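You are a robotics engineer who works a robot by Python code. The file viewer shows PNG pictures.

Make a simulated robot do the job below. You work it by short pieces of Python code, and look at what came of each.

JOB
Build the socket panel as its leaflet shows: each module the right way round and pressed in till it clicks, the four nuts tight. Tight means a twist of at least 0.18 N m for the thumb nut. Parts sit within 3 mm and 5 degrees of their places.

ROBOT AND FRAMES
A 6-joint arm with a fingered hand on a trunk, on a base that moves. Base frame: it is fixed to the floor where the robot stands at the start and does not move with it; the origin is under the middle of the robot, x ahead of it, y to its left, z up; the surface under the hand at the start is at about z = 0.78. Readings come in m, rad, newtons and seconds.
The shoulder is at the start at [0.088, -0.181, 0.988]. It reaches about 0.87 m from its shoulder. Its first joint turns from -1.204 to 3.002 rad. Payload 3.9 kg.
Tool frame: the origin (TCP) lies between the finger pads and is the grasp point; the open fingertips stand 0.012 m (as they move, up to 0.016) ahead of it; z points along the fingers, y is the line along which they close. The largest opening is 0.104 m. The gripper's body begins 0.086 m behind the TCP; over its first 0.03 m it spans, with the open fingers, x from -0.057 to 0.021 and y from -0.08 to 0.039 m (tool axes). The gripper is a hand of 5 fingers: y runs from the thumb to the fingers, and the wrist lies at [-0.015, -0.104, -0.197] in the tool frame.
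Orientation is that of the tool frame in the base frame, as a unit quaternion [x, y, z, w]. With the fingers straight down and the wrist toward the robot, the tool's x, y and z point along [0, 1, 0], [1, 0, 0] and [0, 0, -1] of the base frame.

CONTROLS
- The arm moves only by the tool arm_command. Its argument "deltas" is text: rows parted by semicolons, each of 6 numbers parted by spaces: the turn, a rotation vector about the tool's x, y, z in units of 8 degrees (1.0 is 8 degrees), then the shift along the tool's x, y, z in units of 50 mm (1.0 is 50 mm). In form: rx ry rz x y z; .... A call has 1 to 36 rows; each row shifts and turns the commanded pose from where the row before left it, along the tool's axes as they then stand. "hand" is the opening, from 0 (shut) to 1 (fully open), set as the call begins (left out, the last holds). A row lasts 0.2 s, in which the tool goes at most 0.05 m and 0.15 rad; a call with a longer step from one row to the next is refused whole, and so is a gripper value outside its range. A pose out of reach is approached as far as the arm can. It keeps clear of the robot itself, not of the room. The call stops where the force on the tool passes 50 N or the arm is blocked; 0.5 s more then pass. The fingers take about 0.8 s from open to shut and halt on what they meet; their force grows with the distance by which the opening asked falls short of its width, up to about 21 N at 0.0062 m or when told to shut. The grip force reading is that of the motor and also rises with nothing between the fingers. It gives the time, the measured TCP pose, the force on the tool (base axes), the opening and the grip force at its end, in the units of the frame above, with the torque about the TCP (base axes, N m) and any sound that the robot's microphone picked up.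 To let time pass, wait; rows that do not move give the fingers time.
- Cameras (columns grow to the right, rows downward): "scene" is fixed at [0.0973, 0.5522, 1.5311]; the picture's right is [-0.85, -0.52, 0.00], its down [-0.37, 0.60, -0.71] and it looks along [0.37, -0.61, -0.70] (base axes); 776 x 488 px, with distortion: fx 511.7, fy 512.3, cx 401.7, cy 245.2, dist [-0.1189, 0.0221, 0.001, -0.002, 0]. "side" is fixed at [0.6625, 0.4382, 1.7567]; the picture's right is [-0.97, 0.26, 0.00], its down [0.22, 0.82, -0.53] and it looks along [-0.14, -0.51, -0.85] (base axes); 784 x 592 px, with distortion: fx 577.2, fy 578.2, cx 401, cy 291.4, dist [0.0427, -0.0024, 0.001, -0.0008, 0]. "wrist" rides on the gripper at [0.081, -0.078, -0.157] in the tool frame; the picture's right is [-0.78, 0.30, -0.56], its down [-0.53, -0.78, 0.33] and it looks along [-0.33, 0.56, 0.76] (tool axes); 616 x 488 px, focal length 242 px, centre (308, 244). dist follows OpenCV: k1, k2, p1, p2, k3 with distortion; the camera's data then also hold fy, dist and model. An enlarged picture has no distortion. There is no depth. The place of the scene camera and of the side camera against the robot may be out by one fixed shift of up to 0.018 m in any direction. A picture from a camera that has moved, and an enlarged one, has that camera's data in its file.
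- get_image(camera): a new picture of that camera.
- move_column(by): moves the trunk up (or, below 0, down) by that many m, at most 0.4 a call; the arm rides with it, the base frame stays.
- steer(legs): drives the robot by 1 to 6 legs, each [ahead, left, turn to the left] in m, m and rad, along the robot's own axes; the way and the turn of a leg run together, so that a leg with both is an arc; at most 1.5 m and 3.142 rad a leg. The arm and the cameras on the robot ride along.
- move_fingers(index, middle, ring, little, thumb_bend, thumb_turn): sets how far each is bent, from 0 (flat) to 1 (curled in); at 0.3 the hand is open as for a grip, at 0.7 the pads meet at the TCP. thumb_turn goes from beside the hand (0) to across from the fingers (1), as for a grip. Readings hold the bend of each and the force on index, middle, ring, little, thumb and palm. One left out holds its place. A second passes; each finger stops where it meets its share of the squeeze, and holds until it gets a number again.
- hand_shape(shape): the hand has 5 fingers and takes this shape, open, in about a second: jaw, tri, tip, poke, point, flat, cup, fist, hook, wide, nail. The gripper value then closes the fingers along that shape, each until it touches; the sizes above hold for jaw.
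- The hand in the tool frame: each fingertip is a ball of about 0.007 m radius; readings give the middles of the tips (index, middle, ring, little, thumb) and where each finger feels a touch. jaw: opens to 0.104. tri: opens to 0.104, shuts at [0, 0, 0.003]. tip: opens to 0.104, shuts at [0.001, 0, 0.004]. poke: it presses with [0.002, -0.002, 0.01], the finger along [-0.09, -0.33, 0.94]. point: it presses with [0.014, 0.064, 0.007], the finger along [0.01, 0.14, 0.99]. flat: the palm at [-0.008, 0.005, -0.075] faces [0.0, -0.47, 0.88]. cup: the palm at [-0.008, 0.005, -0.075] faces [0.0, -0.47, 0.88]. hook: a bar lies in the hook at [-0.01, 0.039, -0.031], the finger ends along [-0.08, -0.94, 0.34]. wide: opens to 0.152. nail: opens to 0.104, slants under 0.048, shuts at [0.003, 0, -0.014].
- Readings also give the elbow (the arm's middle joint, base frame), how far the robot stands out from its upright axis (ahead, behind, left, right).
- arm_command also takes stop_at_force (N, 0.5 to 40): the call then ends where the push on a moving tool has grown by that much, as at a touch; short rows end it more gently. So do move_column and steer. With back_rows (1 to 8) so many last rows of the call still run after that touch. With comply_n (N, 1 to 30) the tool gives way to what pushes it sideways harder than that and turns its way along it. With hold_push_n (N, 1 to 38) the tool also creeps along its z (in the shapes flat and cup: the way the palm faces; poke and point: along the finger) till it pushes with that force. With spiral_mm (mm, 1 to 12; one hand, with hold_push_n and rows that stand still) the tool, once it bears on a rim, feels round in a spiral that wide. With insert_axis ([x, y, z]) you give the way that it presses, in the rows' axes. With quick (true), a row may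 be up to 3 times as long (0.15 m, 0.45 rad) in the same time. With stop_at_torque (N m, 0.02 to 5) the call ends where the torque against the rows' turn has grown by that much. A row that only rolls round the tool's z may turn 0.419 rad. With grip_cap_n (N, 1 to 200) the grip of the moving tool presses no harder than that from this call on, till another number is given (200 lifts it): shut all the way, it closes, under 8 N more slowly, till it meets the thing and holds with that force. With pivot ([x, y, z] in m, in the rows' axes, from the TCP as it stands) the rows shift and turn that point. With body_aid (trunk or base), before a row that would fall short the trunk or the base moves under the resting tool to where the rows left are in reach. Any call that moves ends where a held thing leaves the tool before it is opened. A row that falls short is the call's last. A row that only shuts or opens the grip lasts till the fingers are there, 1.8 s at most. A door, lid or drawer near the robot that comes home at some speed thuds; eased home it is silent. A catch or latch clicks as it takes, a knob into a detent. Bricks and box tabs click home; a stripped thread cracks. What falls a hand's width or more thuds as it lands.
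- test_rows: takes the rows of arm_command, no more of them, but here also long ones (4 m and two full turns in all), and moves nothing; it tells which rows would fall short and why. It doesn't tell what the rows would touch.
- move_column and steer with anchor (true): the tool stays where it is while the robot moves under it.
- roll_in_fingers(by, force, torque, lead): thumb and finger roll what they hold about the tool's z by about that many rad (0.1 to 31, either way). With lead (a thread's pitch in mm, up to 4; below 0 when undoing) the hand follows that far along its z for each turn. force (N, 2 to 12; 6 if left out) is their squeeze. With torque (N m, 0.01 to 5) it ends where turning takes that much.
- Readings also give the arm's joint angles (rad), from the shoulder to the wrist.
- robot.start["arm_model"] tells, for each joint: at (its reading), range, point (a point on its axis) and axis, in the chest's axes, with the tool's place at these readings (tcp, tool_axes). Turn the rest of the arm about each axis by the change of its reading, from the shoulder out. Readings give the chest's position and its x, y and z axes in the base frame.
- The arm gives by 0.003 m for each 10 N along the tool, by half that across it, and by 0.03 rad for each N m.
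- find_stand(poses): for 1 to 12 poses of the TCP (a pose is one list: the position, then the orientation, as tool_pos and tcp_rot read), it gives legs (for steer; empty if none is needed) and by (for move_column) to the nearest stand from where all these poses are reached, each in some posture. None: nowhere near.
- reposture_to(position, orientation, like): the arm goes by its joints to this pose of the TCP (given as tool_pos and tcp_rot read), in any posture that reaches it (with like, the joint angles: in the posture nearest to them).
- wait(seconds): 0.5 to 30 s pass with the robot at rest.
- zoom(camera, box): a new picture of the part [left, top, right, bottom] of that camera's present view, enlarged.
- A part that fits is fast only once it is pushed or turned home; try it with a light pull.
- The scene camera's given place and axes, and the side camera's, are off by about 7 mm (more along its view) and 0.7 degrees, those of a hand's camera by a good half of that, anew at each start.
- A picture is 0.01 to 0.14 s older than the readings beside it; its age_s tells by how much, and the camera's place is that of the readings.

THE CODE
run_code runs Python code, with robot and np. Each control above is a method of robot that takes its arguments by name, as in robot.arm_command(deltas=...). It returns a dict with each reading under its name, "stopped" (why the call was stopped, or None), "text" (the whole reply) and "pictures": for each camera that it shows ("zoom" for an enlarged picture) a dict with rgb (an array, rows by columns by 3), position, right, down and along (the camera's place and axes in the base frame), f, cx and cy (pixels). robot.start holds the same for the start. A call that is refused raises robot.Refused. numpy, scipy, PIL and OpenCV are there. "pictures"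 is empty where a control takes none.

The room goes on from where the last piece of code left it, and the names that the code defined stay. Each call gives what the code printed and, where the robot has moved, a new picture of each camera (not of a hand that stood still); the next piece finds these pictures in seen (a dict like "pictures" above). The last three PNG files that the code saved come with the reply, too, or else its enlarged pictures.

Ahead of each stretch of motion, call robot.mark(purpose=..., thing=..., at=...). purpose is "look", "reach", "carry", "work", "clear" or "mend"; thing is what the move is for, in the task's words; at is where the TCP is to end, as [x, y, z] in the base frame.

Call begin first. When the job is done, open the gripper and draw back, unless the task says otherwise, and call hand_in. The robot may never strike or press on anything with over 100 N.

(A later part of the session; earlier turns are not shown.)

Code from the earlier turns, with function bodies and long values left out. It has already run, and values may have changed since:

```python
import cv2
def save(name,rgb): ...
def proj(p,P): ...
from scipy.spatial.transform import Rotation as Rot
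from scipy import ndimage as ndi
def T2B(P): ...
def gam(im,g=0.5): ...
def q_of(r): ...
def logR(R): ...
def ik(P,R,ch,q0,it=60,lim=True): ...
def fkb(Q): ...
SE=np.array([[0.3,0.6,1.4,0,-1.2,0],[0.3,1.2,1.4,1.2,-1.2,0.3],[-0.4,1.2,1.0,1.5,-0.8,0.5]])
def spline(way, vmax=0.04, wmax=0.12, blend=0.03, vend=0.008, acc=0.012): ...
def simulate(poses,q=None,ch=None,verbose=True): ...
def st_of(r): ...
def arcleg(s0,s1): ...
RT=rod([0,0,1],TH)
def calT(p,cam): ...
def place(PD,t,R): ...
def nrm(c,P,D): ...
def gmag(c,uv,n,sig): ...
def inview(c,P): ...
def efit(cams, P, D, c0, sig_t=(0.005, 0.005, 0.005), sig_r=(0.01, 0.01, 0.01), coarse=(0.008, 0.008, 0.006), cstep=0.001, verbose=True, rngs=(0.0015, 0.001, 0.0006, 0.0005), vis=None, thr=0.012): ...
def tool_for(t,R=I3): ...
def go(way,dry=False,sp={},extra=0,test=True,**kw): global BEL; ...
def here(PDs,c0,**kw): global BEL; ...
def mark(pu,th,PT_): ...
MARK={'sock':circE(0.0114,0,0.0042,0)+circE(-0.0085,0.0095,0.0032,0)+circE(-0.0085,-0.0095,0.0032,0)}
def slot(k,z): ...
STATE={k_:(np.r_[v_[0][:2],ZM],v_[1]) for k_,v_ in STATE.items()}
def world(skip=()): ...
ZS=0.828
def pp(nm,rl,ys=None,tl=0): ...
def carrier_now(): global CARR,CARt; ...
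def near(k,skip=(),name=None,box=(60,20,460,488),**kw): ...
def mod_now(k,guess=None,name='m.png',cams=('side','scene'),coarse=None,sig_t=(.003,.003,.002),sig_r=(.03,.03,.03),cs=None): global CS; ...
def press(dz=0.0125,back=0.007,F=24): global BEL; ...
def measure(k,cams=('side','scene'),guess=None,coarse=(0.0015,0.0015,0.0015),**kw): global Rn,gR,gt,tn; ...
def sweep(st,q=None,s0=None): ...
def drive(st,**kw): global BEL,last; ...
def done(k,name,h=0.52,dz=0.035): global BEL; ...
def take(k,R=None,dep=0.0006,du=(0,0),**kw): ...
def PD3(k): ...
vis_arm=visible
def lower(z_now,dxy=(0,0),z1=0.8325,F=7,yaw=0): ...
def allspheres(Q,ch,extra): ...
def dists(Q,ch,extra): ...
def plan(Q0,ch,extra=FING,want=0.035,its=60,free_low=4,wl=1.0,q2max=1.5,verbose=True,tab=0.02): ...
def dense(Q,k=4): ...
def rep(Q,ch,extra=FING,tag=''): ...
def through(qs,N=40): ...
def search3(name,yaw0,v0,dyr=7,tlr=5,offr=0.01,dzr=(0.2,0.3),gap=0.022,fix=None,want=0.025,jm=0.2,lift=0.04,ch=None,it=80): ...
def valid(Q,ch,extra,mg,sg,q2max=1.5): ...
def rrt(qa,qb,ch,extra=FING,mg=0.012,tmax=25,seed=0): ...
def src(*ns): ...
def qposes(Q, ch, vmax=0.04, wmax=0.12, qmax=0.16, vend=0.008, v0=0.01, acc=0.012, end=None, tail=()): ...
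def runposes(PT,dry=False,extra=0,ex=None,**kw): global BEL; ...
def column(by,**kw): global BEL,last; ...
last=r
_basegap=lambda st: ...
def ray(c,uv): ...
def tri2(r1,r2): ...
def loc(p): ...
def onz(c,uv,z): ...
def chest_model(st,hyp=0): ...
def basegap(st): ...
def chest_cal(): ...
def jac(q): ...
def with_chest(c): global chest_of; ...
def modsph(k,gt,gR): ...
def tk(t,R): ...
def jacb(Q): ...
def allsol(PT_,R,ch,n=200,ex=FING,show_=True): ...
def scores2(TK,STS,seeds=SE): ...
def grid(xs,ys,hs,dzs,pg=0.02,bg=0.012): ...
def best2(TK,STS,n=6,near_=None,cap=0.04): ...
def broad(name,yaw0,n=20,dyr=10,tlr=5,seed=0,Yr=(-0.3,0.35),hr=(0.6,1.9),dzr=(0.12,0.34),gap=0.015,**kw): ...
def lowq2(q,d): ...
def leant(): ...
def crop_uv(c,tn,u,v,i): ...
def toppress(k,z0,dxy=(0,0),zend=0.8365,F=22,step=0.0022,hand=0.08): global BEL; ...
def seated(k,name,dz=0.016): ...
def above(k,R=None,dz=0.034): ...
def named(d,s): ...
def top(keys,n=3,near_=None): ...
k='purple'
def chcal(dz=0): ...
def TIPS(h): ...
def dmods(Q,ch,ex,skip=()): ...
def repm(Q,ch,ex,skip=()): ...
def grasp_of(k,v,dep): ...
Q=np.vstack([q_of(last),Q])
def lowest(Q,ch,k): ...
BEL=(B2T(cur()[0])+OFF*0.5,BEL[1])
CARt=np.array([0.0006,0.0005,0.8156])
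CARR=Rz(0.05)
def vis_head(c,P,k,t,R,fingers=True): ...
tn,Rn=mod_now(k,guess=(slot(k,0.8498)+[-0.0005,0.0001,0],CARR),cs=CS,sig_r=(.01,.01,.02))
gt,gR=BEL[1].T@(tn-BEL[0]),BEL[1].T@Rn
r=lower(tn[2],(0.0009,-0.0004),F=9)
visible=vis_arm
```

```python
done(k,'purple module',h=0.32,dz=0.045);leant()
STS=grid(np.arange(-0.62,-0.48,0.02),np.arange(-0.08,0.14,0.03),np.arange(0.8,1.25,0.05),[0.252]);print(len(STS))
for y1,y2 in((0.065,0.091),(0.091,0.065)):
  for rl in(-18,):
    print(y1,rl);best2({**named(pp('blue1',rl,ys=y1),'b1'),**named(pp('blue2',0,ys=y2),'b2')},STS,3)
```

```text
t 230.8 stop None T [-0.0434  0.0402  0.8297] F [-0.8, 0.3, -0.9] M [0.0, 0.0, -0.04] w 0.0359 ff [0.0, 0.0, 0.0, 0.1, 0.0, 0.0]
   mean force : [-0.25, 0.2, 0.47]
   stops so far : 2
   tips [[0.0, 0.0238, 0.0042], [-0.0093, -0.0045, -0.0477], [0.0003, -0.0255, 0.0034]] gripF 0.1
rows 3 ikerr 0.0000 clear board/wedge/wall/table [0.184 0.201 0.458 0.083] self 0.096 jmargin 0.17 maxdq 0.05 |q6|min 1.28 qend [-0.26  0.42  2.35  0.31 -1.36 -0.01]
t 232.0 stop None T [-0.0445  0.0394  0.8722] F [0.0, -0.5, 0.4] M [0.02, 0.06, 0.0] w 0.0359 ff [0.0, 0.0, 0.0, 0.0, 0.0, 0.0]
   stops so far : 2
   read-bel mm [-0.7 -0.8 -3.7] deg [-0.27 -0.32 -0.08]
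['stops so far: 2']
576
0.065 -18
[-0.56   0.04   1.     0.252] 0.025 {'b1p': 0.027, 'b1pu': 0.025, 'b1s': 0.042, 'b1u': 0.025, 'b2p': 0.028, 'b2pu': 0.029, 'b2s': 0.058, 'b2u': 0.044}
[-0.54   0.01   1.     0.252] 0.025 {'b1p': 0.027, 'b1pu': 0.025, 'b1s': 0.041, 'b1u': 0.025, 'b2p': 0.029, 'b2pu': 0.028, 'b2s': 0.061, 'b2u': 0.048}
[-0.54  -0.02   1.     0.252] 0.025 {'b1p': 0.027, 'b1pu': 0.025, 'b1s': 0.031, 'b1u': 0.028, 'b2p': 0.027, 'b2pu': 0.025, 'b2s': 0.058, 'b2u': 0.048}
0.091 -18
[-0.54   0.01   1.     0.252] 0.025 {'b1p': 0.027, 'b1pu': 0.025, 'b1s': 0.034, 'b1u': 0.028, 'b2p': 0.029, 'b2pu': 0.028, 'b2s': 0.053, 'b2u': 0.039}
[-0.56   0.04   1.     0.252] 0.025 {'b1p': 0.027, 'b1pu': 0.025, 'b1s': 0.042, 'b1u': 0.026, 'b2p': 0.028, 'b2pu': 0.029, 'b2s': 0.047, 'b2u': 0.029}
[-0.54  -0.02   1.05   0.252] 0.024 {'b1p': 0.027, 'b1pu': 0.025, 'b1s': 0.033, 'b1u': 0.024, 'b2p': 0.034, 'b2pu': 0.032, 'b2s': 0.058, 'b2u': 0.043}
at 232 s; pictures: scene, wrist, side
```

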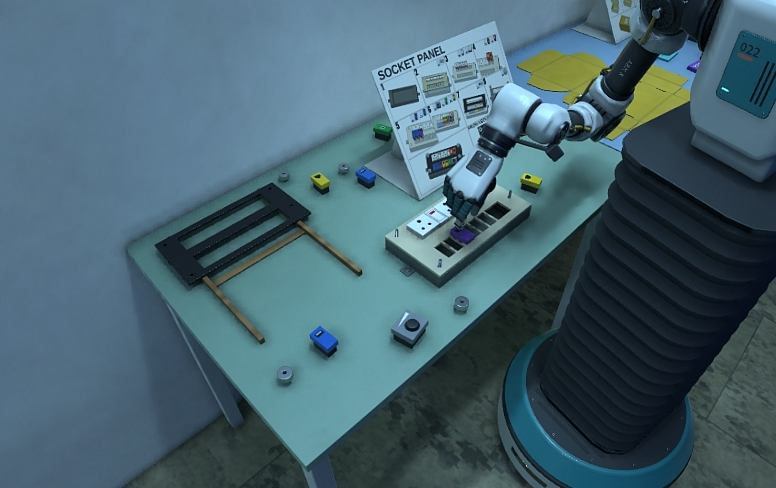

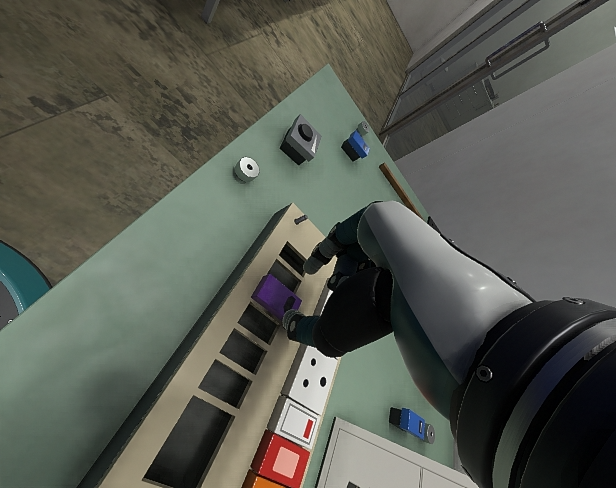

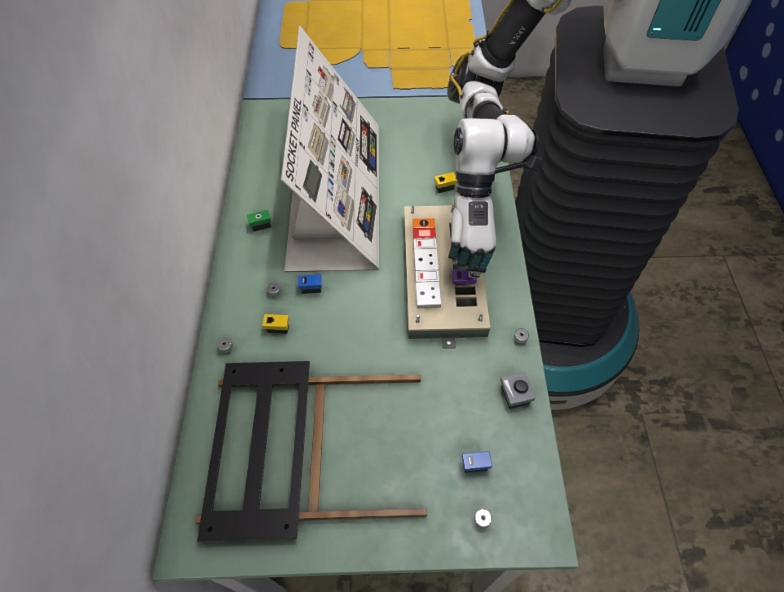

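```python
g=calT(seen['side'],'side')
for uv in((738,128),(783,175)): print(onz(g,uv,0.0).round(2))
SB=np.array([-0.54,0.01,1.02,0.252]);o=sweep(SB);print(arcleg(st_of(last),SB))
q=q_of(last);s0=st_of(last);print(min(min(v.min() for v in dmods(q[None],chest_model(s0+(SB-s0)*t),TIPS(0.32)).values()) for t in np.linspace(0,1,15)))
```

```text
[-1.42 -1.27  0.  ]
[-1.51 -0.99  0.  ]
sweep min [0.198 0.207 0.465 0.086 0.015 0.011] tcp path [[-0.044, 0.04, 0.882], [-0.072, 0.08, 0.882], [-0.095, 0.122, 0.882], [-0.113, 0.168, 0.882]]
[0.20463850616023382, 0.24839463501638187, -0.3868763914381774]
0.037784299136357745
at 232 s; pictures: none, as the robot has not moved
```

```python
k='blue2';mark('reach','blue module',STATE[k][0]+[0,0,0.003])
r=drive(SB);leant();assert r['stopped'] is None
pa,Ra=above(k)
way=[(pa+[-0.01,-0.03,0.025],Ra@Rot.from_rotvec(0.12*logR(Ra.T@BEL[1])).as_matrix()),(pa,Ra)]
def check(way,ex,skip=(),sp={}):
    poses=spline([(T2B(BEL[0]),RT@BEL[1])]+[(T2B(a),RT@b) for a,b in way],**sp);c=chcal();Q,e=simulate(poses,ch=c,verbose=False);Q=np.vstack([q_of(last),Q]);rep(Q,c,ex);repm(Q,c,ex,skip);print('smin %.3f'%jacb(Q)[1].min(),'det',jacb(Q)[0].max().round(2));return Q
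Q=check(way,TIPS(0.6));assert dists(dense(Q),chcal(),TIPS(0.6))[2].min()>0.0
go(way,hand=0.6,sp=dict(vend=0.006,wmax=0.14));leant()
near(k,name='w.png',box=(0,70,460,488))
```

```text
sweep min [0.198 0.207 0.465 0.086 0.015 0.011] tcp path [[-0.044, 0.04, 0.882], [-0.072, 0.08, 0.882], [-0.095, 0.122, 0.882], [-0.113, 0.168, 0.882]]
t 234.9 stop None T [-0.1113  0.1616  0.8721] F [0.0, 0.6, -0.1] M [0.0, 0.03, 0.01] w 0.0359 ff [0.0, 0.1, 0.1, 0.0, 0.0, 0.0]
stance [-0.5373  0.0147  1.0179  0.252 ]
['stops so far: 2']
 env 0.283 at 0.00 sph 44 table 0.015 self -0.042 jm 0.17 q2max 0.40 q4min 1.14 |q6|min 1.35 len 0.25
{'blue2': (0.026, 0.98)}
smin 0.055 det -1.49
Traceback (most recent call last):
  File "code156", line 7, in <module>
    Q=check(way,TIPS(0.6));assert dists(dense(Q),chcal(),TIPS(0.6))[2].min()>0.0
                                  ^^^^^^^^^^^^^^^^^^^^^^^^^^^^^^^^^^^^^^^^^^^^^^
AssertionError
at 235 s; pictures: scene, wrist, side
```

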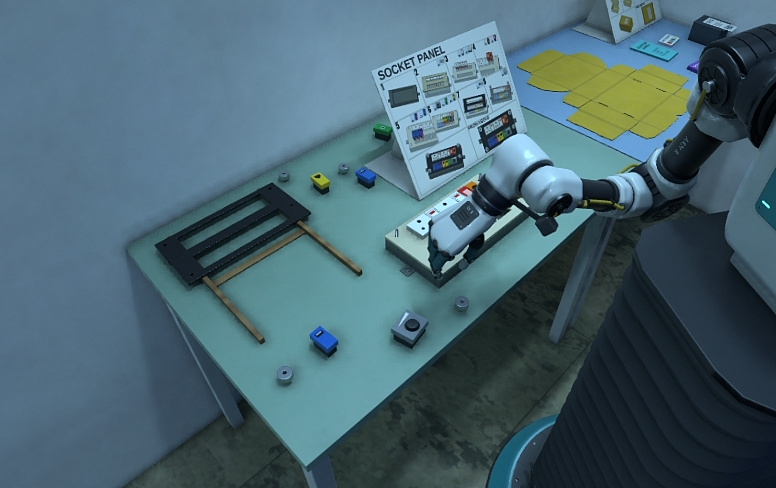

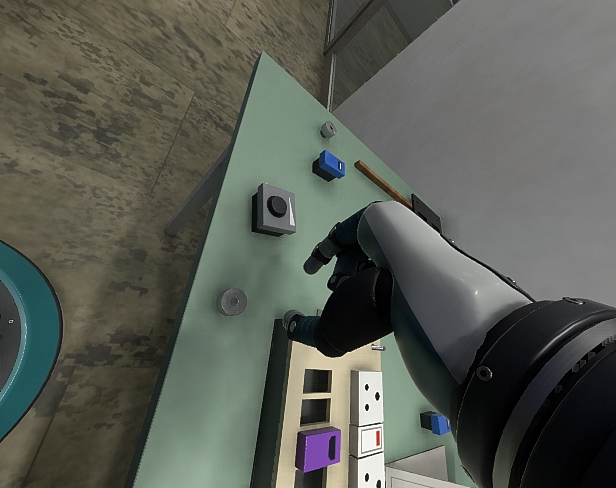

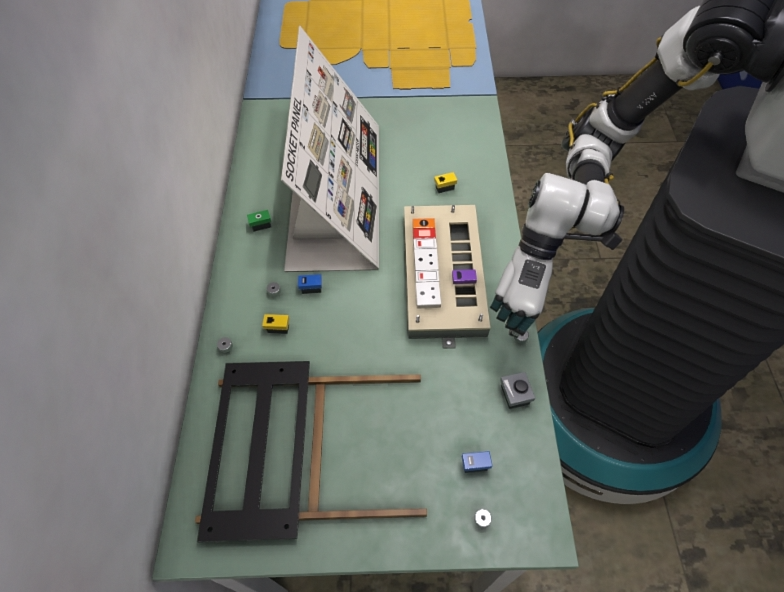

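```python
def solve(pT,R,c,seeds):
    best=None
    for s in seeds:
        q,e=ik(T2B(pT),RT@R,c,s)
        if e<2e-4 and q[4]<-0.2 and jac(q)[0]<0:
            d=np.abs(q-seeds[0]).sum()
            if best is None or d<best[1]: best=(q,d)
    assert best is not None,'no ik';return best[0]
def smooth(Q,n=120,w=9):
    p=fkb(Q)[0];s=np.r_[0,np.cumsum(np.linalg.norm(np.diff(p,axis=0),axis=1)+0.08*np.abs(np.diff(Q,axis=0)).max(1)+1e-9)];n=max(20,int(s[-1]/0.003))
    D=np.stack([np.interp(np.linspace(0,s[-1],n),s,Q[:,j]) for j in range(6)],1);k_=min(w,n-1)
    Pd=np.vstack([2*D[0]-D[k_:0:-1],D,2*D[-1]-D[-2:-k_-2:-1]]);return ndi.uniform_filter1d(Pd,k_|1,axis=0)[k_:k_+n]
def route(pT,R,ex,lift=0.0,drop=0.02,skip=(),via=(),want=0.035,tab=0.02,w=9):
    c=chcal();qa=q_of(last);pre=[qa]
    for u_ in np.linspace(0,lift,4)[1:] if lift else (): pre.append(solve(BEL[0]+[0,0,u_],BEL[1],c,[pre[-1]]))
    qb=solve(pT+[0,0,drop],R,c,[pre[-1],*SE]);post=[qb]
    for u_ in np.linspace(drop,0,4)[1:] if drop else (): post.append(solve(pT+[0,0,u_],R,c,[post[-1]]))
    Q=plan(through([pre[-1],*via,qb],24),c,ex,free_low=2,want=want,tab=tab,verbose=False)
    Q=smooth(np.vstack(pre[:-1]+list(Q)+post[1:]),w=w);rep(Q,c,ex);repm(Q,c,ex,skip);print('smin %.3f'%jacb(Q)[1].min())
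    return Q,c
def fly(pT,R,ex,sp={},dry=False,hand=None,minself=0.0,minenv=0.012,extra=1,**kw):
    Q,c=route(pT,R,ex,**kw);e,t_,sf,tp=dists(Q,c,ex);assert e.min()>minenv and sf.min()>minself
    with_chest(c)
    try:
        r=runposes(qposes(Q,c,**{**dict(vmax=0.038,wmax=0.14,qmax=0.2,vend=0.004,acc=0.011),**sp},end=(pT,R)),ex=ex,dry=dry,extra=extra,**({} if hand is None else dict(hand=hand)))
    finally: with_chest(None)
    if not dry: leant()
    return r
fly(pa,Ra,TIPS(0.6),hand=0.6,drop=0.012)
near(k,name='w.png',box=(0,70,460,488))
```

```text
env 0.283 at 0.00 sph 44 table 0.015 self 0.014 jm 0.17 q2max 0.40 q4min 1.14 |q6|min 1.35 len 0.25
{'blue2': (0.026, 1.0), 'dim': (0.038, 0.55)}
smin 0.055
rows 14 ikerr 0.0000 clear board/wedge/wall/table [0.284 0.352 0.44  0.088] self 0.015 jmargin 0.19 maxdq 0.14 |q6|min 1.35 qend [ 0.58 -0.16  1.14 -0.68 -1.35  1.02]
 env 0.283 at 0.00 sph 44 table 0.015 self 0.014 jm 0.17 q2max 0.40 q4min 1.14 |q6|min 1.35 len 0.25
t 238.9 stop None T [-0.0288  0.3903  0.8447] F [0.8, -0.3, -0.4] M [-0.01, 0.0, -0.02] w 0.0601 ff [0.1, 0.0, 0.0, 0.1, 0.1, 0.0]
   stops so far : 2
   read-bel mm [-1.   0.9 -0.2] deg [ 0.13  0.19 -0.03] q [ 0.57 -0.16  1.15 -0.68 -1.35  1.02]
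['stops so far: 2']
efit shift mm [-0.56 -1.84 -1.51] turn deg [-0.07  0.02 -0.05] n [1011] of [1022] med res mm 0.119
tool [-0.0282  0.3914  0.8445] off mm [ 0.6  1.2 -0.2] rot vs down [0.23 0.13 4.83] roff [ 0.09 -0.05  0.22]
at 239 s; pictures: scene, wrist, side, w.png
```

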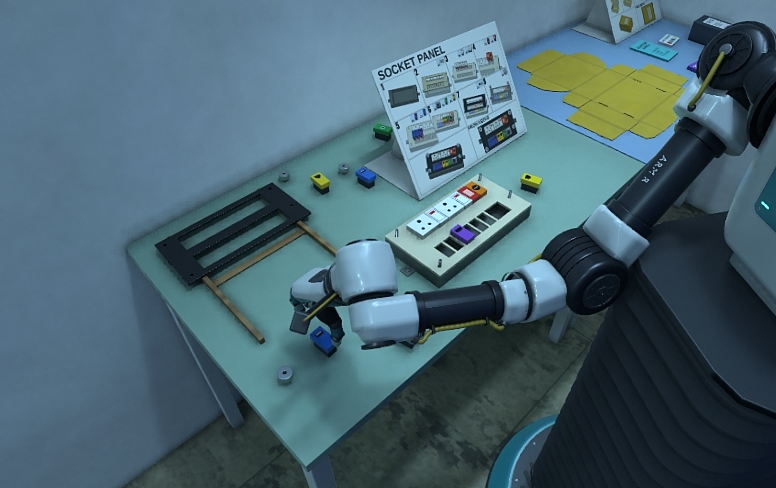

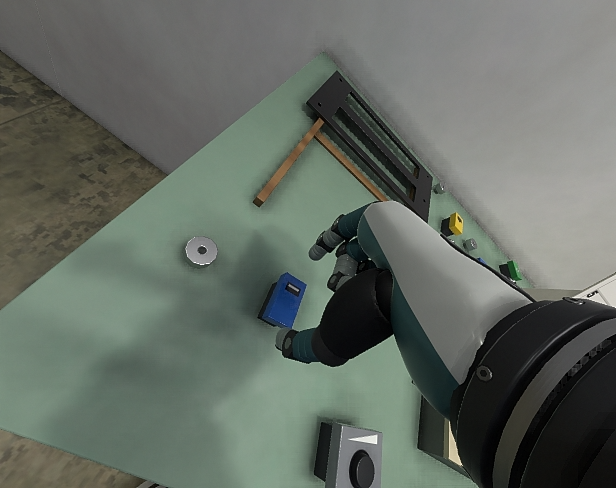

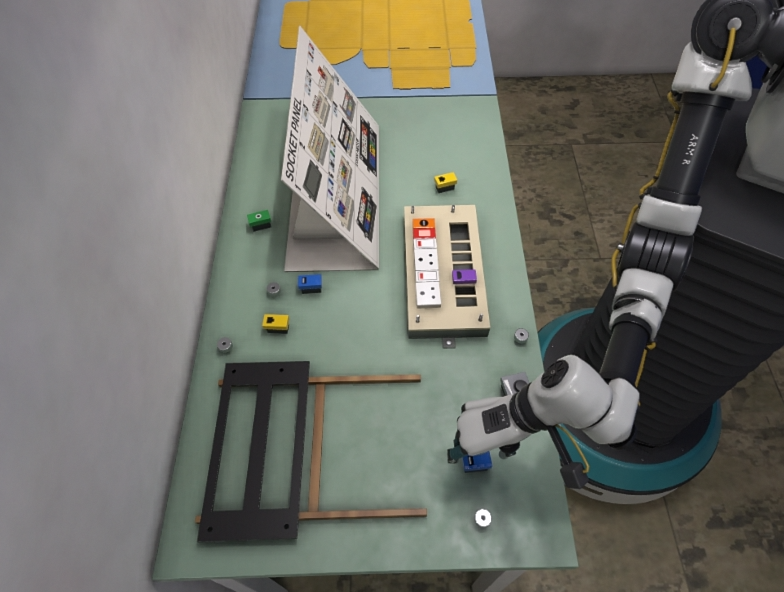

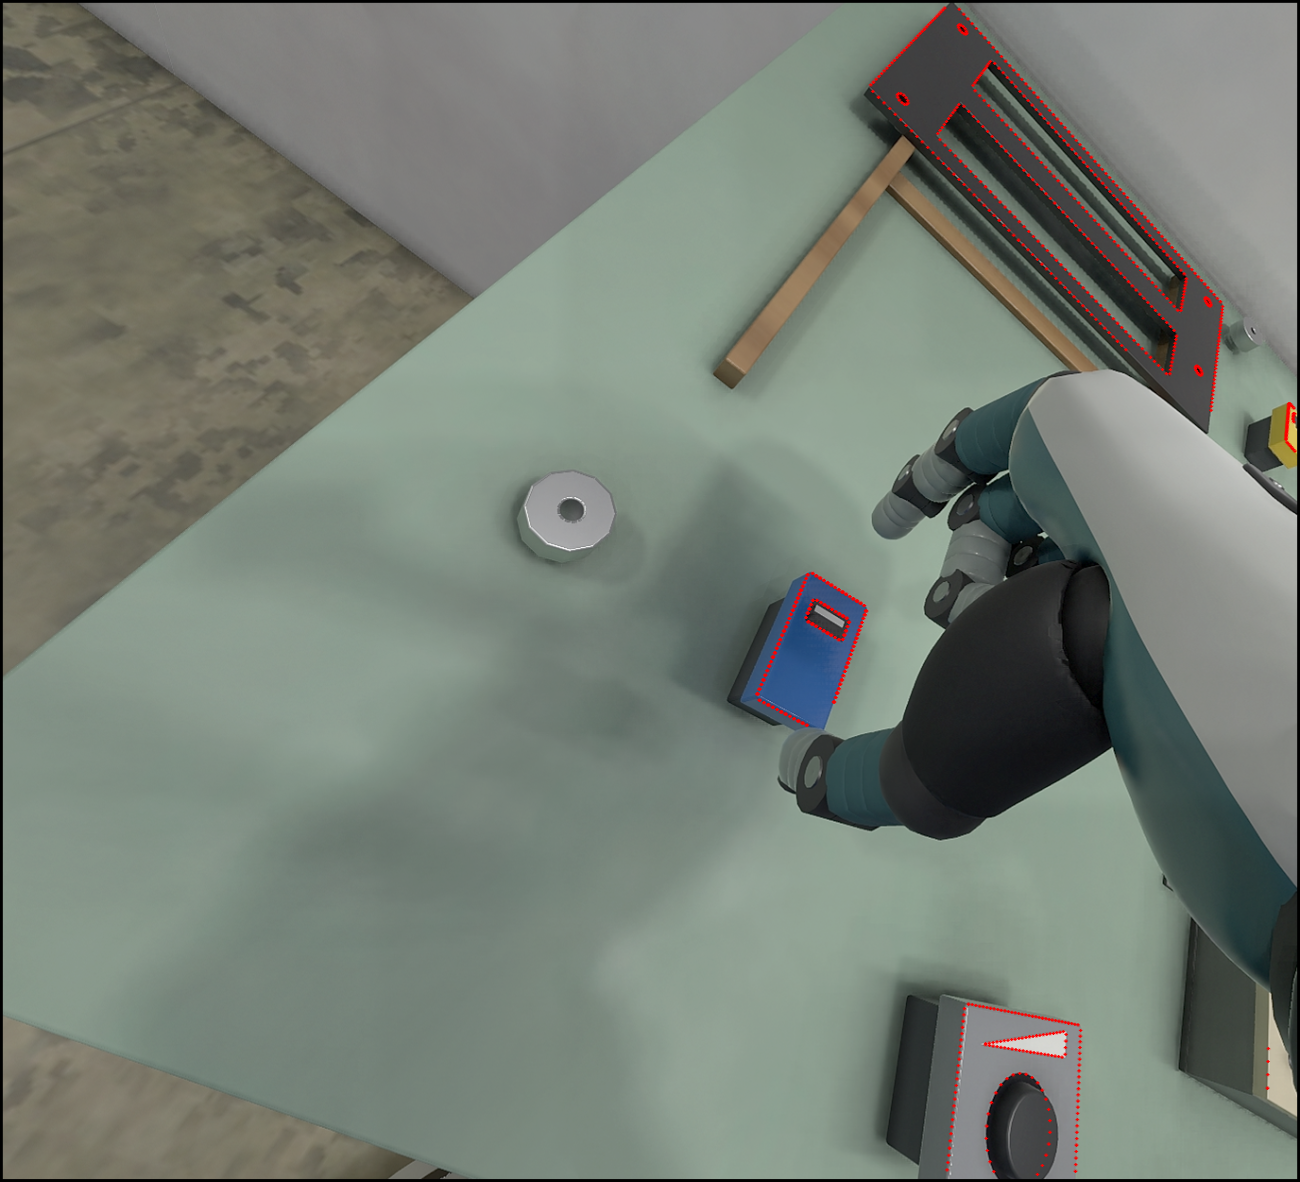

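```python
def pick(k,R=None,dep=0.0008,**kw):
    global gt,gR
    take(k,R=R,dep=dep,**kw);gt,gR=BEL[1].T@(STATE[k][0]-BEL[0]),BEL[1].T@STATE[k][1];assert min(last['finger forces'][0],last['finger forces'][4])>12
def bring(k,name,bias=(0,0),zh=0.8515,lift=0.035,drop=0.022,**kw):
    mark('carry',name,slot(k,ZS+0.003));ex=TIPS(0.4)+modsph(k,gt,gR)
    r=fly(*tool_for(slot(k,zh)+[*bias,0],CARR),ex,lift=lift,drop=drop,skip=(k,),**kw);assert r['stopped'] is None
    measure(k,coarse=(0.0025,0.0025,0.0015))
pick(k);bring(k,'blue module',bias=(0,0.001))
```

```text
rows 4 ikerr 0.0000 clear board/wedge/wall/table [0.368 0.448 0.446 0.056] self 0.024 jmargin 0.25 maxdq 0.02 |q6|min 1.27 qend [ 0.56 -0.15  1.06 -0.68 -1.27  1.08]
t 240.1 stop None T [-0.0274  0.3864  0.8128] F [0.5, 0.2, 1.3] M [-0.01, -0.01, -0.01] w 0.0601 ff [0.0, 0.0, 0.0, 0.1, 0.1, 0.0]
   stops so far : 2
   read-bel mm [ 1.2 -0.2 -0.7] deg [-0.23 -0.12 -0.03]
t 241.8 stop None T [-0.0285  0.3847  0.8139] F [-0.1, 0.1, -0.9] M [-0.01, 0.01, 0.01] w 0.0386 ff [18.6, 0.0, 0.0, 0.0, 18.7, 0.0]
   mean force : [0.19, -0.06, -0.17]
   touch : [[0.0004, 0.0204, 0.0037], None, None, None, [-0.0007, -0.0236, 0.003]]
   stops so far : 2
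   tips [[0.0016, 0.0251, 0.0038], [-0.0095, -0.0038, -0.0528], [-0.0002, -0.0282, 0.0029]] gripF 21.4
 env 0.153 at 1.00 sph 43 table -0.041 self 0.015 jm 0.23 q2max 0.58 q4min 1.09 |q6|min 1.28 len 0.40
{'sockA': (0.017, 1.0), 'sw1': (0.021, 1.0), 'purple': (0.002, 1.0)}
smin 0.046
rows 14 ikerr 0.0000 clear board/wedge/wall/table [0.161 0.199 0.428 0.072] self 0.015 jmargin 0.24 maxdq 0.17 |q6|min 1.32 qend [-0.35  0.53  2.22 -0.12 -1.58  1.27]
 env 0.153 at 0.98 sph 43 table -0.041 self 0.014 jm 0.24 q2max 0.58 q4min 1.09 |q6|min 1.28 len 0.40
t 245.9 stop None T [-0.0364  0.065   0.8557] F [-0.1, 0.4, -0.2] M [0.02, -0.01, 0.02] w 0.0375 ff [19.9, 0.1, 0.0, 0.0, 19.8, 0.1]
   touch : [[0.002, 0.022, 0.0035], None, None, None, [0.0022, -0.0232, 0.0032]]
   stops so far : 2
   read-bel mm [-0.3 -0.3  1.2] deg [-0.32 -0.04 -0.08] q [-0.32  0.49  2.21 -0.16 -1.6   1.22]
['stops so far: 2']
efit shift mm [0.95 0.47 0.1 ] turn deg [-0.1  -0.27 -0.16] n [258] of [294] med res mm 0.065
tool [-0.0367  0.0658  0.8566] off mm [-0.3  0.8  0.9] rot vs down [-0.12  0.2   0.21] roff [0.2  0.24 0.24]
efit shift mm [ 0.2  -0.55 -0.83] turn deg [ 0.2   0.25 -0.7 ] n [208, 221, 202] of [212, 223, 211] med res mm 0.251
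module [-0.0363  0.068   0.8518] off slot mm [-0.83  2.56] bottom [-0.78  4.71] deg [ 4.11 -0.06 -1.05]
at 246 s; pictures: scene, wrist, side, m.png
```

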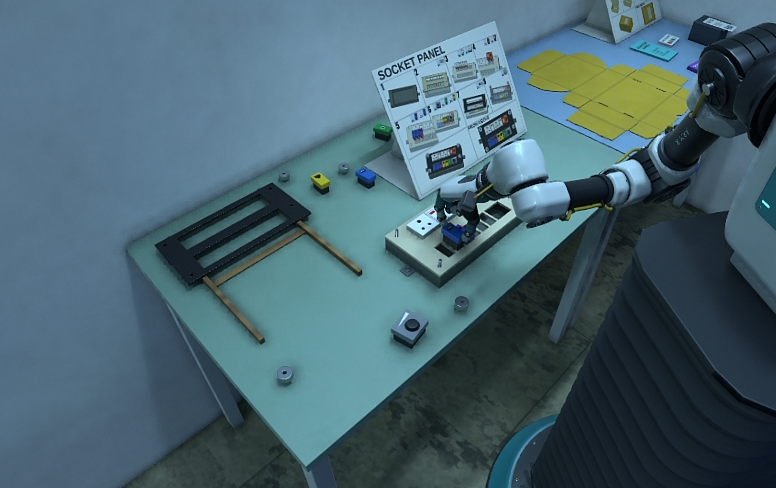

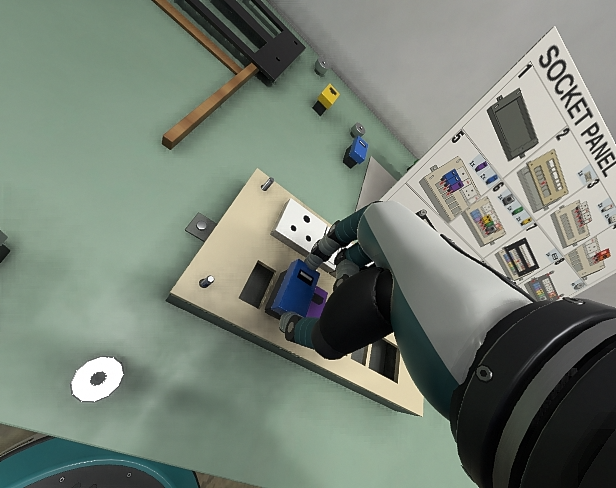

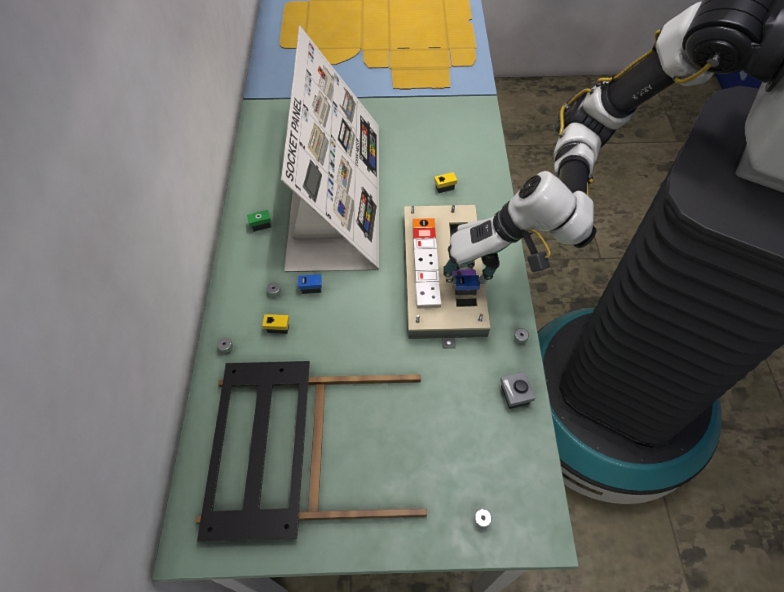

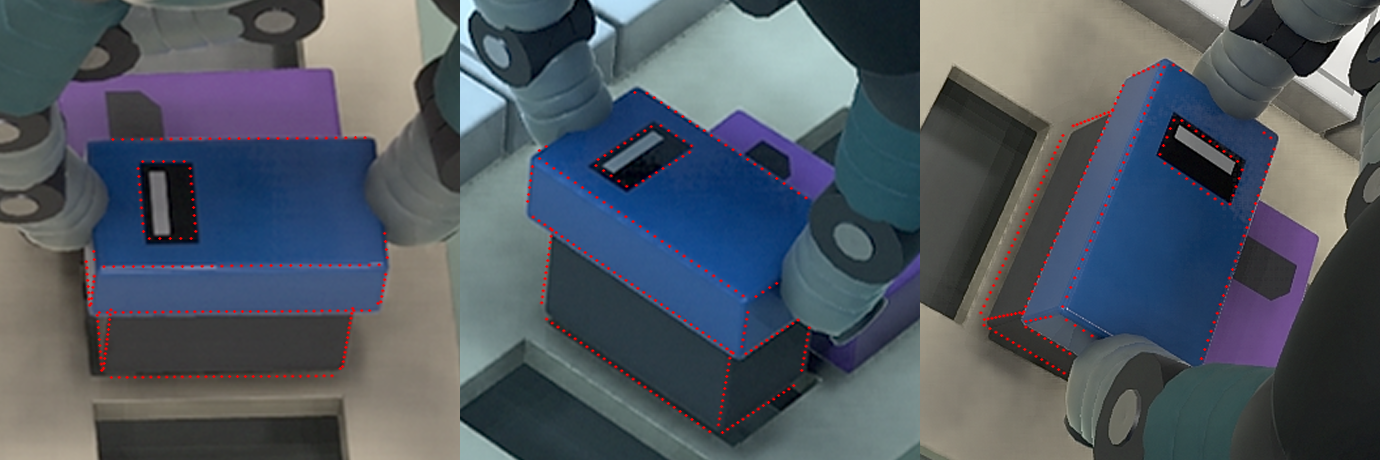

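```python
def refit(k,guess,cs=None,name='m.png',sig_r=(.02,.02,.03),coarse=(0.002,0.002,0.0015),bodytoo=True):
    global visible,tn,Rn,gt,gR
    visible=vis_head
    try: tn,Rn=mod_now(k,guess=guess,cs=cs,sig_r=sig_r,coarse=coarse,name=name)
    finally: visible=vis_arm
    gt,gR=BEL[1].T@(tn-BEL[0]),BEL[1].T@Rn;return tn,Rn
refit(k,(slot(k,0.8525)+[-0.0008,0.0018,0],CARR),cs=CS);print(gt)
save('z.png',np.hstack([cv2.resize(gam(cv2.getRectSubPix(c['rgb'],(int(0.05*c['f']/((tn-c['position'])@c['along'])),)*2,tuple(map(float,proj(c,tn-[0,0,0.024])))),0.45),(600,600),interpolation=cv2.INTER_CUBIC) for c in CS]))
```

```text
efit shift mm [ 0.21 -0.81 -1.01] turn deg [ 0.92 -0.4  -0.22] n [145, 143, 140] of [146, 146, 145] med res mm 0.233
module [-0.0363  0.0681  0.8519] off slot mm [-0.83  2.6 ] bottom [-0.75  5.02] deg [ 4.63 -0.11 -1.09]
[0.0022 0.0004 0.0047]
at 246 s; pictures: m.png, z.png
```

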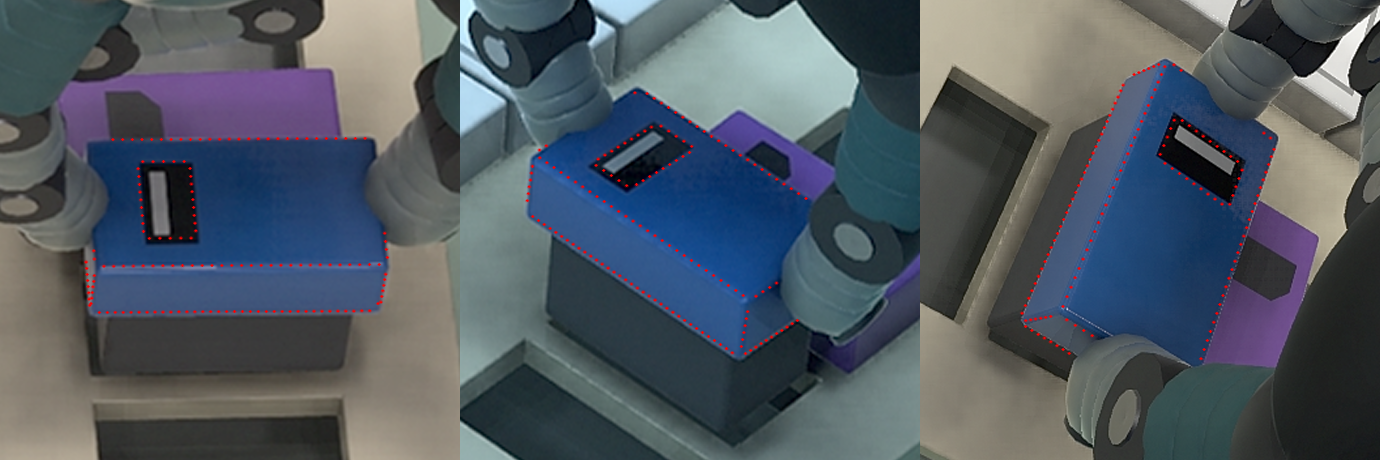

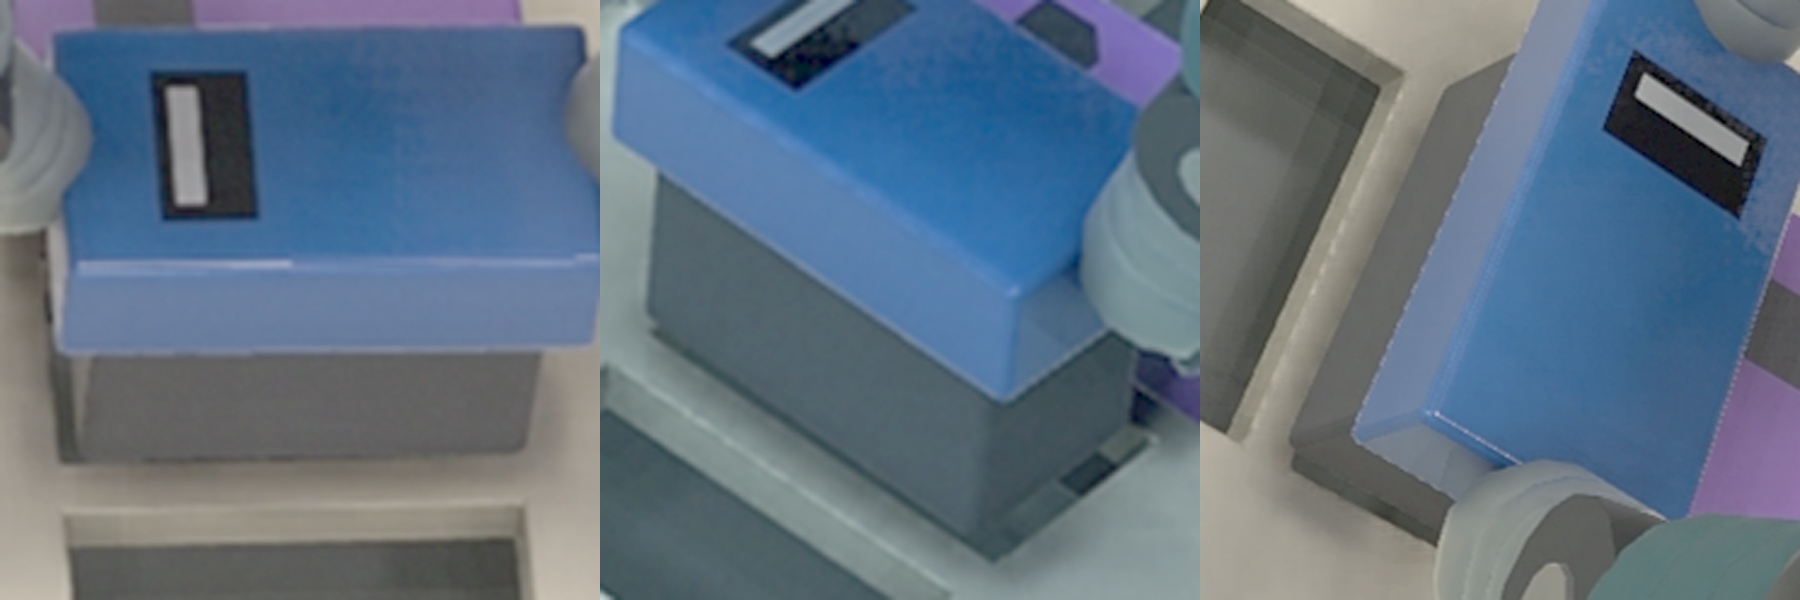

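```python
g0=(slot(k,0.8525)+[-0.0008,0.0018,0],CARR);cs0=list(CS)
print('fixed only');mod_now(k,guess=g0,cs=cs0[:2],coarse=(0.002,0.002,0.0015),name='m1.png')
carrier_now()
here(world((k,)),CARt,box=(0,20,460,488),sig_r=(.003,)*3,coarse=(0.003,0.003,0.003),cstep=0.0005,name='w.png')
print('all');tn,Rn=mod_now(k,guess=g0,coarse=(0.002,0.002,0.0015));gt,gR=BEL[1].T@(tn-BEL[0]),BEL[1].T@Rn;print(gt)
```

```text
fixed only
efit shift mm [ 0.18 -0.18 -0.49] turn deg [-0.57 -0.12 -0.32] n [209, 221] of [213, 223] med res mm 0.295
module [-0.0364  0.0682  0.8518] off slot mm [-0.91  2.7 ] bottom [-0.85  4.83] deg [ 4.08 -0.07 -1.2 ]
efit shift mm [-0.22  0.07 -0.2 ] turn deg [-0.02 -0.05 -0.09] n [295, 325] of [388, 388] med res mm 0.126
carrier [0.0004 0.0006 0.8156] -0.03705608194461242
efit shift mm [1.13 0.38 0.12] turn deg [ 0.07  0.04 -0.09] n [819] of [956] med res mm 0.159
tool [-0.037   0.0661  0.8562] off mm [-0.7  1.1  0.5] rot vs down [-0.28 -0.11  0.14] roff [ 0.04 -0.07  0.17]
all
efit shift mm [ 0.2  -0.25 -0.53] turn deg [ 0.11  0.49 -0.26] n [205, 222, 198] of [212, 223, 211] med res mm 0.218
module [-0.0363  0.0681  0.8517] off slot mm [-0.73  2.46] bottom [-0.63  4.91] deg [ 4.69 -0.17 -0.51]
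[0.002  0.0007 0.0045]
at 246 s; pictures: m1.png, w.png, m.png
```

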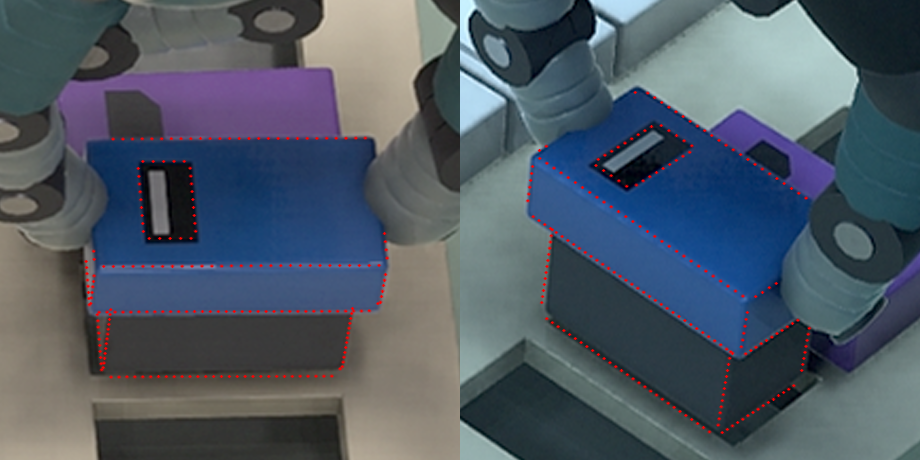

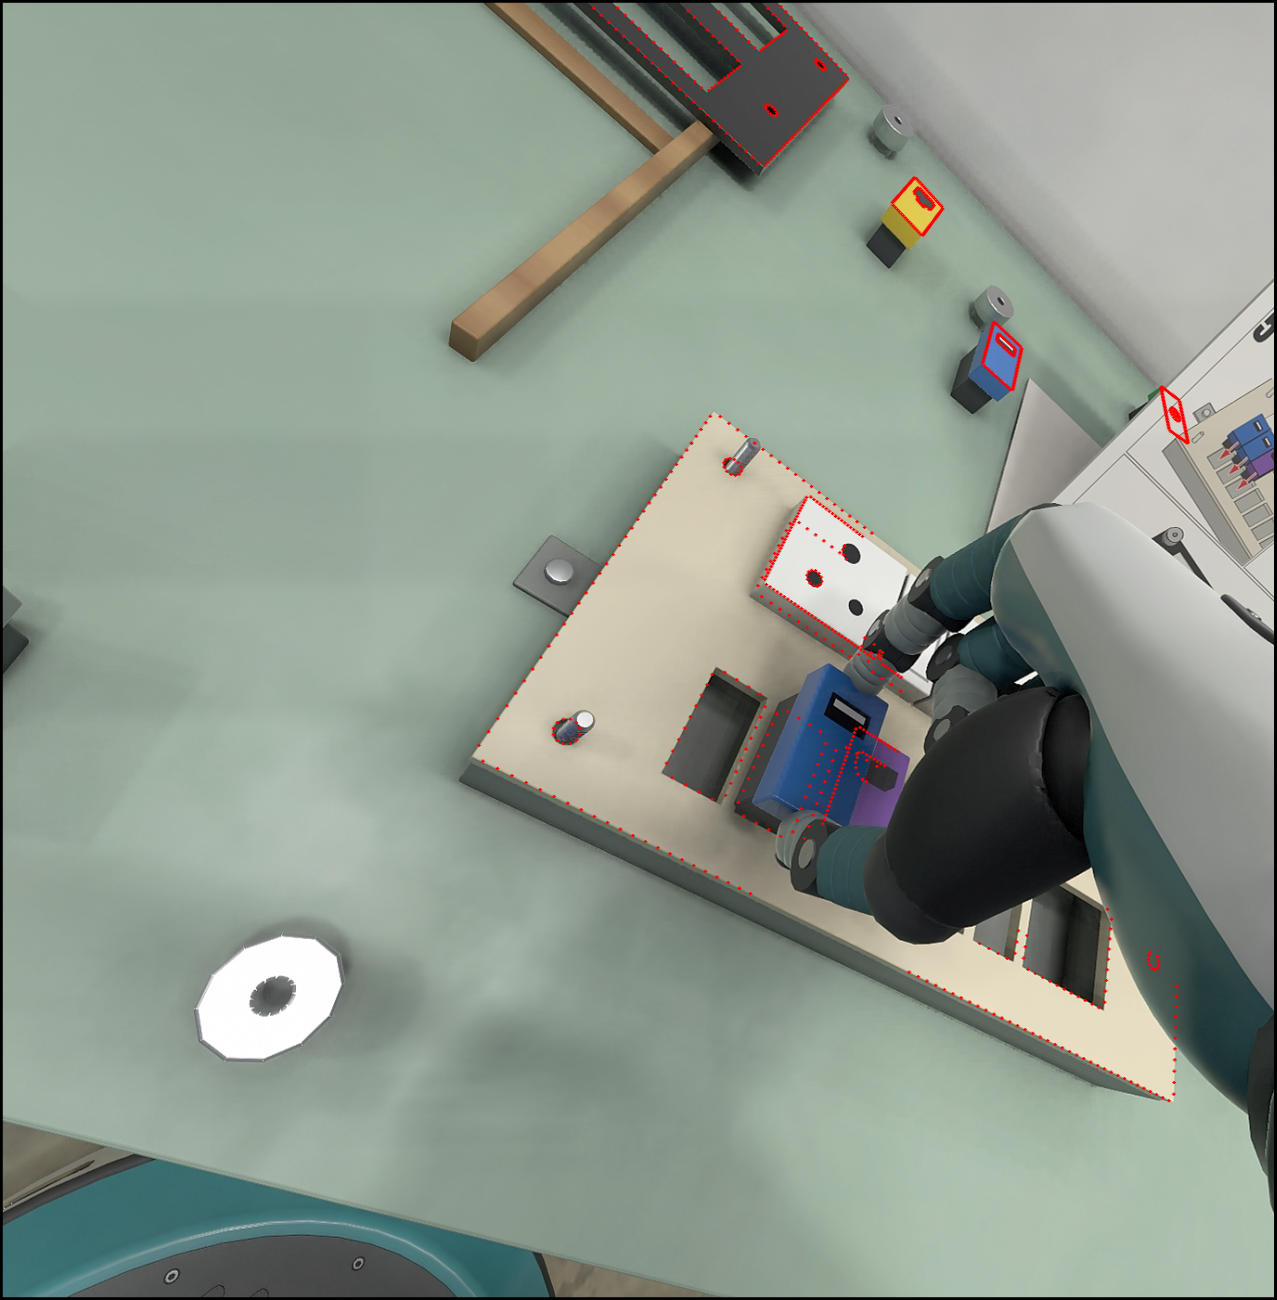

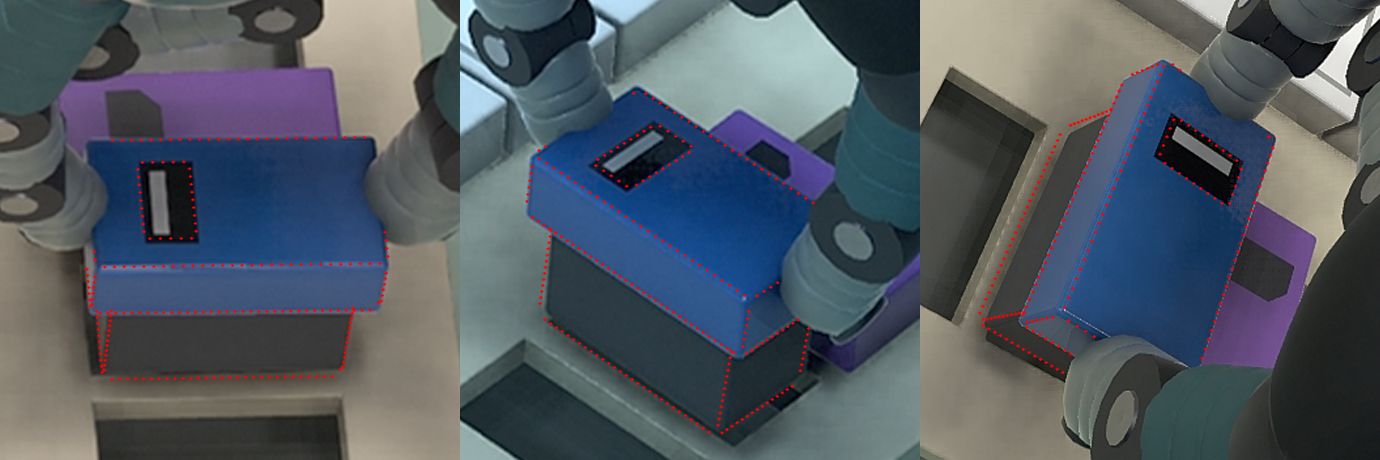

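```python
def gscore(cs,k,t,R,PD=None,sg=1.5):
    P,D=place(PD3(k) if PD is None else PD,t,R);o=[]
    for c in cs:
        ok=visible(c,P,k,t,R)&inview(c,P);uv,n=nrm(c,P[ok],D[ok]);o.append(np.minimum(gmag(c,uv,n,sg),0.1).mean())
    return np.array(o)
def multifit(k,t0,cs,tilts=(-3,0,2,4),ax=0):
    out=[]
    for a_ in tilts:
        R=Rot.from_rotvec(np.radians(a_)*np.eye(3)[ax]).as_matrix()@CARR;t=np.array(t0)
        P,D=place(PD3(k),t,R);vis=[visible(c,P,k,t,R) for c in cs]
        v=efit(cs,P,D,t,coarse=(0.002,0.003,0.003),cstep=0.0005,sig_t=(.003,)*3,sig_r=(.01,.01,.02),rngs=(0.0005,0.0004,0.0003),vis=vis,verbose=False);t,R=t+v[:3],Rot.from_rotvec(v[3:]).as_matrix()@R
        s=gscore(cs,k,t,R);out.append((s.sum(),t,R));print(a_,s.round(4),((t-slot(k,0))*1000).round(2),np.degrees(logR(R@CARR.T)).round(2))
    return max(out,key=lambda o:o[0])[1:]
def showfit(k,t,R,cs,name='m.png',ppm=10000,S=640):
    P,_=place(PD3(k),t,R);ims=[]
    for c in cs:
        uv=proj(c,t-[0,0,0.012]);s_=ppm/(c['f']/((t-c['position'])@c['along']))
        im=cv2.warpAffine(gam(c['rgb'],0.55),np.float32([[s_,0,S/2-s_*uv[0]],[0,s_,S/2-s_*uv[1]]]),(S,S),flags=cv2.INTER_CUBIC)
        for u,w_ in (proj(c,P[visible(c,P,k,t,R)&inview(c,P)])-uv)*s_+S/2: cv2.circle(im,(int(round(u*8)),int(round(w_*8))),8,(255,0,0),-1,cv2.LINE_AA,3)
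        ims.append(im)
    save(name,np.hstack(ims))
tn,Rn=multifit(k,slot(k,0.8525)+[-0.0008,0.002,0],CS);showfit(k,tn,Rn,CS);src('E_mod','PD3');print(MARK['blue'][:1] if 'blue' in MARK else MARK.keys())
```

```text
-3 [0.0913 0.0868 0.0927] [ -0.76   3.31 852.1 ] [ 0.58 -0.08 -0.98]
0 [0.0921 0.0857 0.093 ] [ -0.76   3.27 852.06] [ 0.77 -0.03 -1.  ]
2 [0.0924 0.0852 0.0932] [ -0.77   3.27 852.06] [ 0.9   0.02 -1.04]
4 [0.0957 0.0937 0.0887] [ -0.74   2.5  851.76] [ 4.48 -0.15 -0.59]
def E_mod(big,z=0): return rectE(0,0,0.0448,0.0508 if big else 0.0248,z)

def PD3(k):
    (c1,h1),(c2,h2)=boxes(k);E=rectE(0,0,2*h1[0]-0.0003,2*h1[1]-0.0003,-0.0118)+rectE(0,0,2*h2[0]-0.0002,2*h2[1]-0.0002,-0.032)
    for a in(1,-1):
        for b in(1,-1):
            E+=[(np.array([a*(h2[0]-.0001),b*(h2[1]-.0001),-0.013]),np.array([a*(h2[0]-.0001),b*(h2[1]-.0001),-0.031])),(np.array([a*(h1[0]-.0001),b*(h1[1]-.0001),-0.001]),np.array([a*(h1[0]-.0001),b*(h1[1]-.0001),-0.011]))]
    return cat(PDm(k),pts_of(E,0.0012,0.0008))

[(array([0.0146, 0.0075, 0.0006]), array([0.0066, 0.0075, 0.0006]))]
at 246 s; pictures: m.png
```

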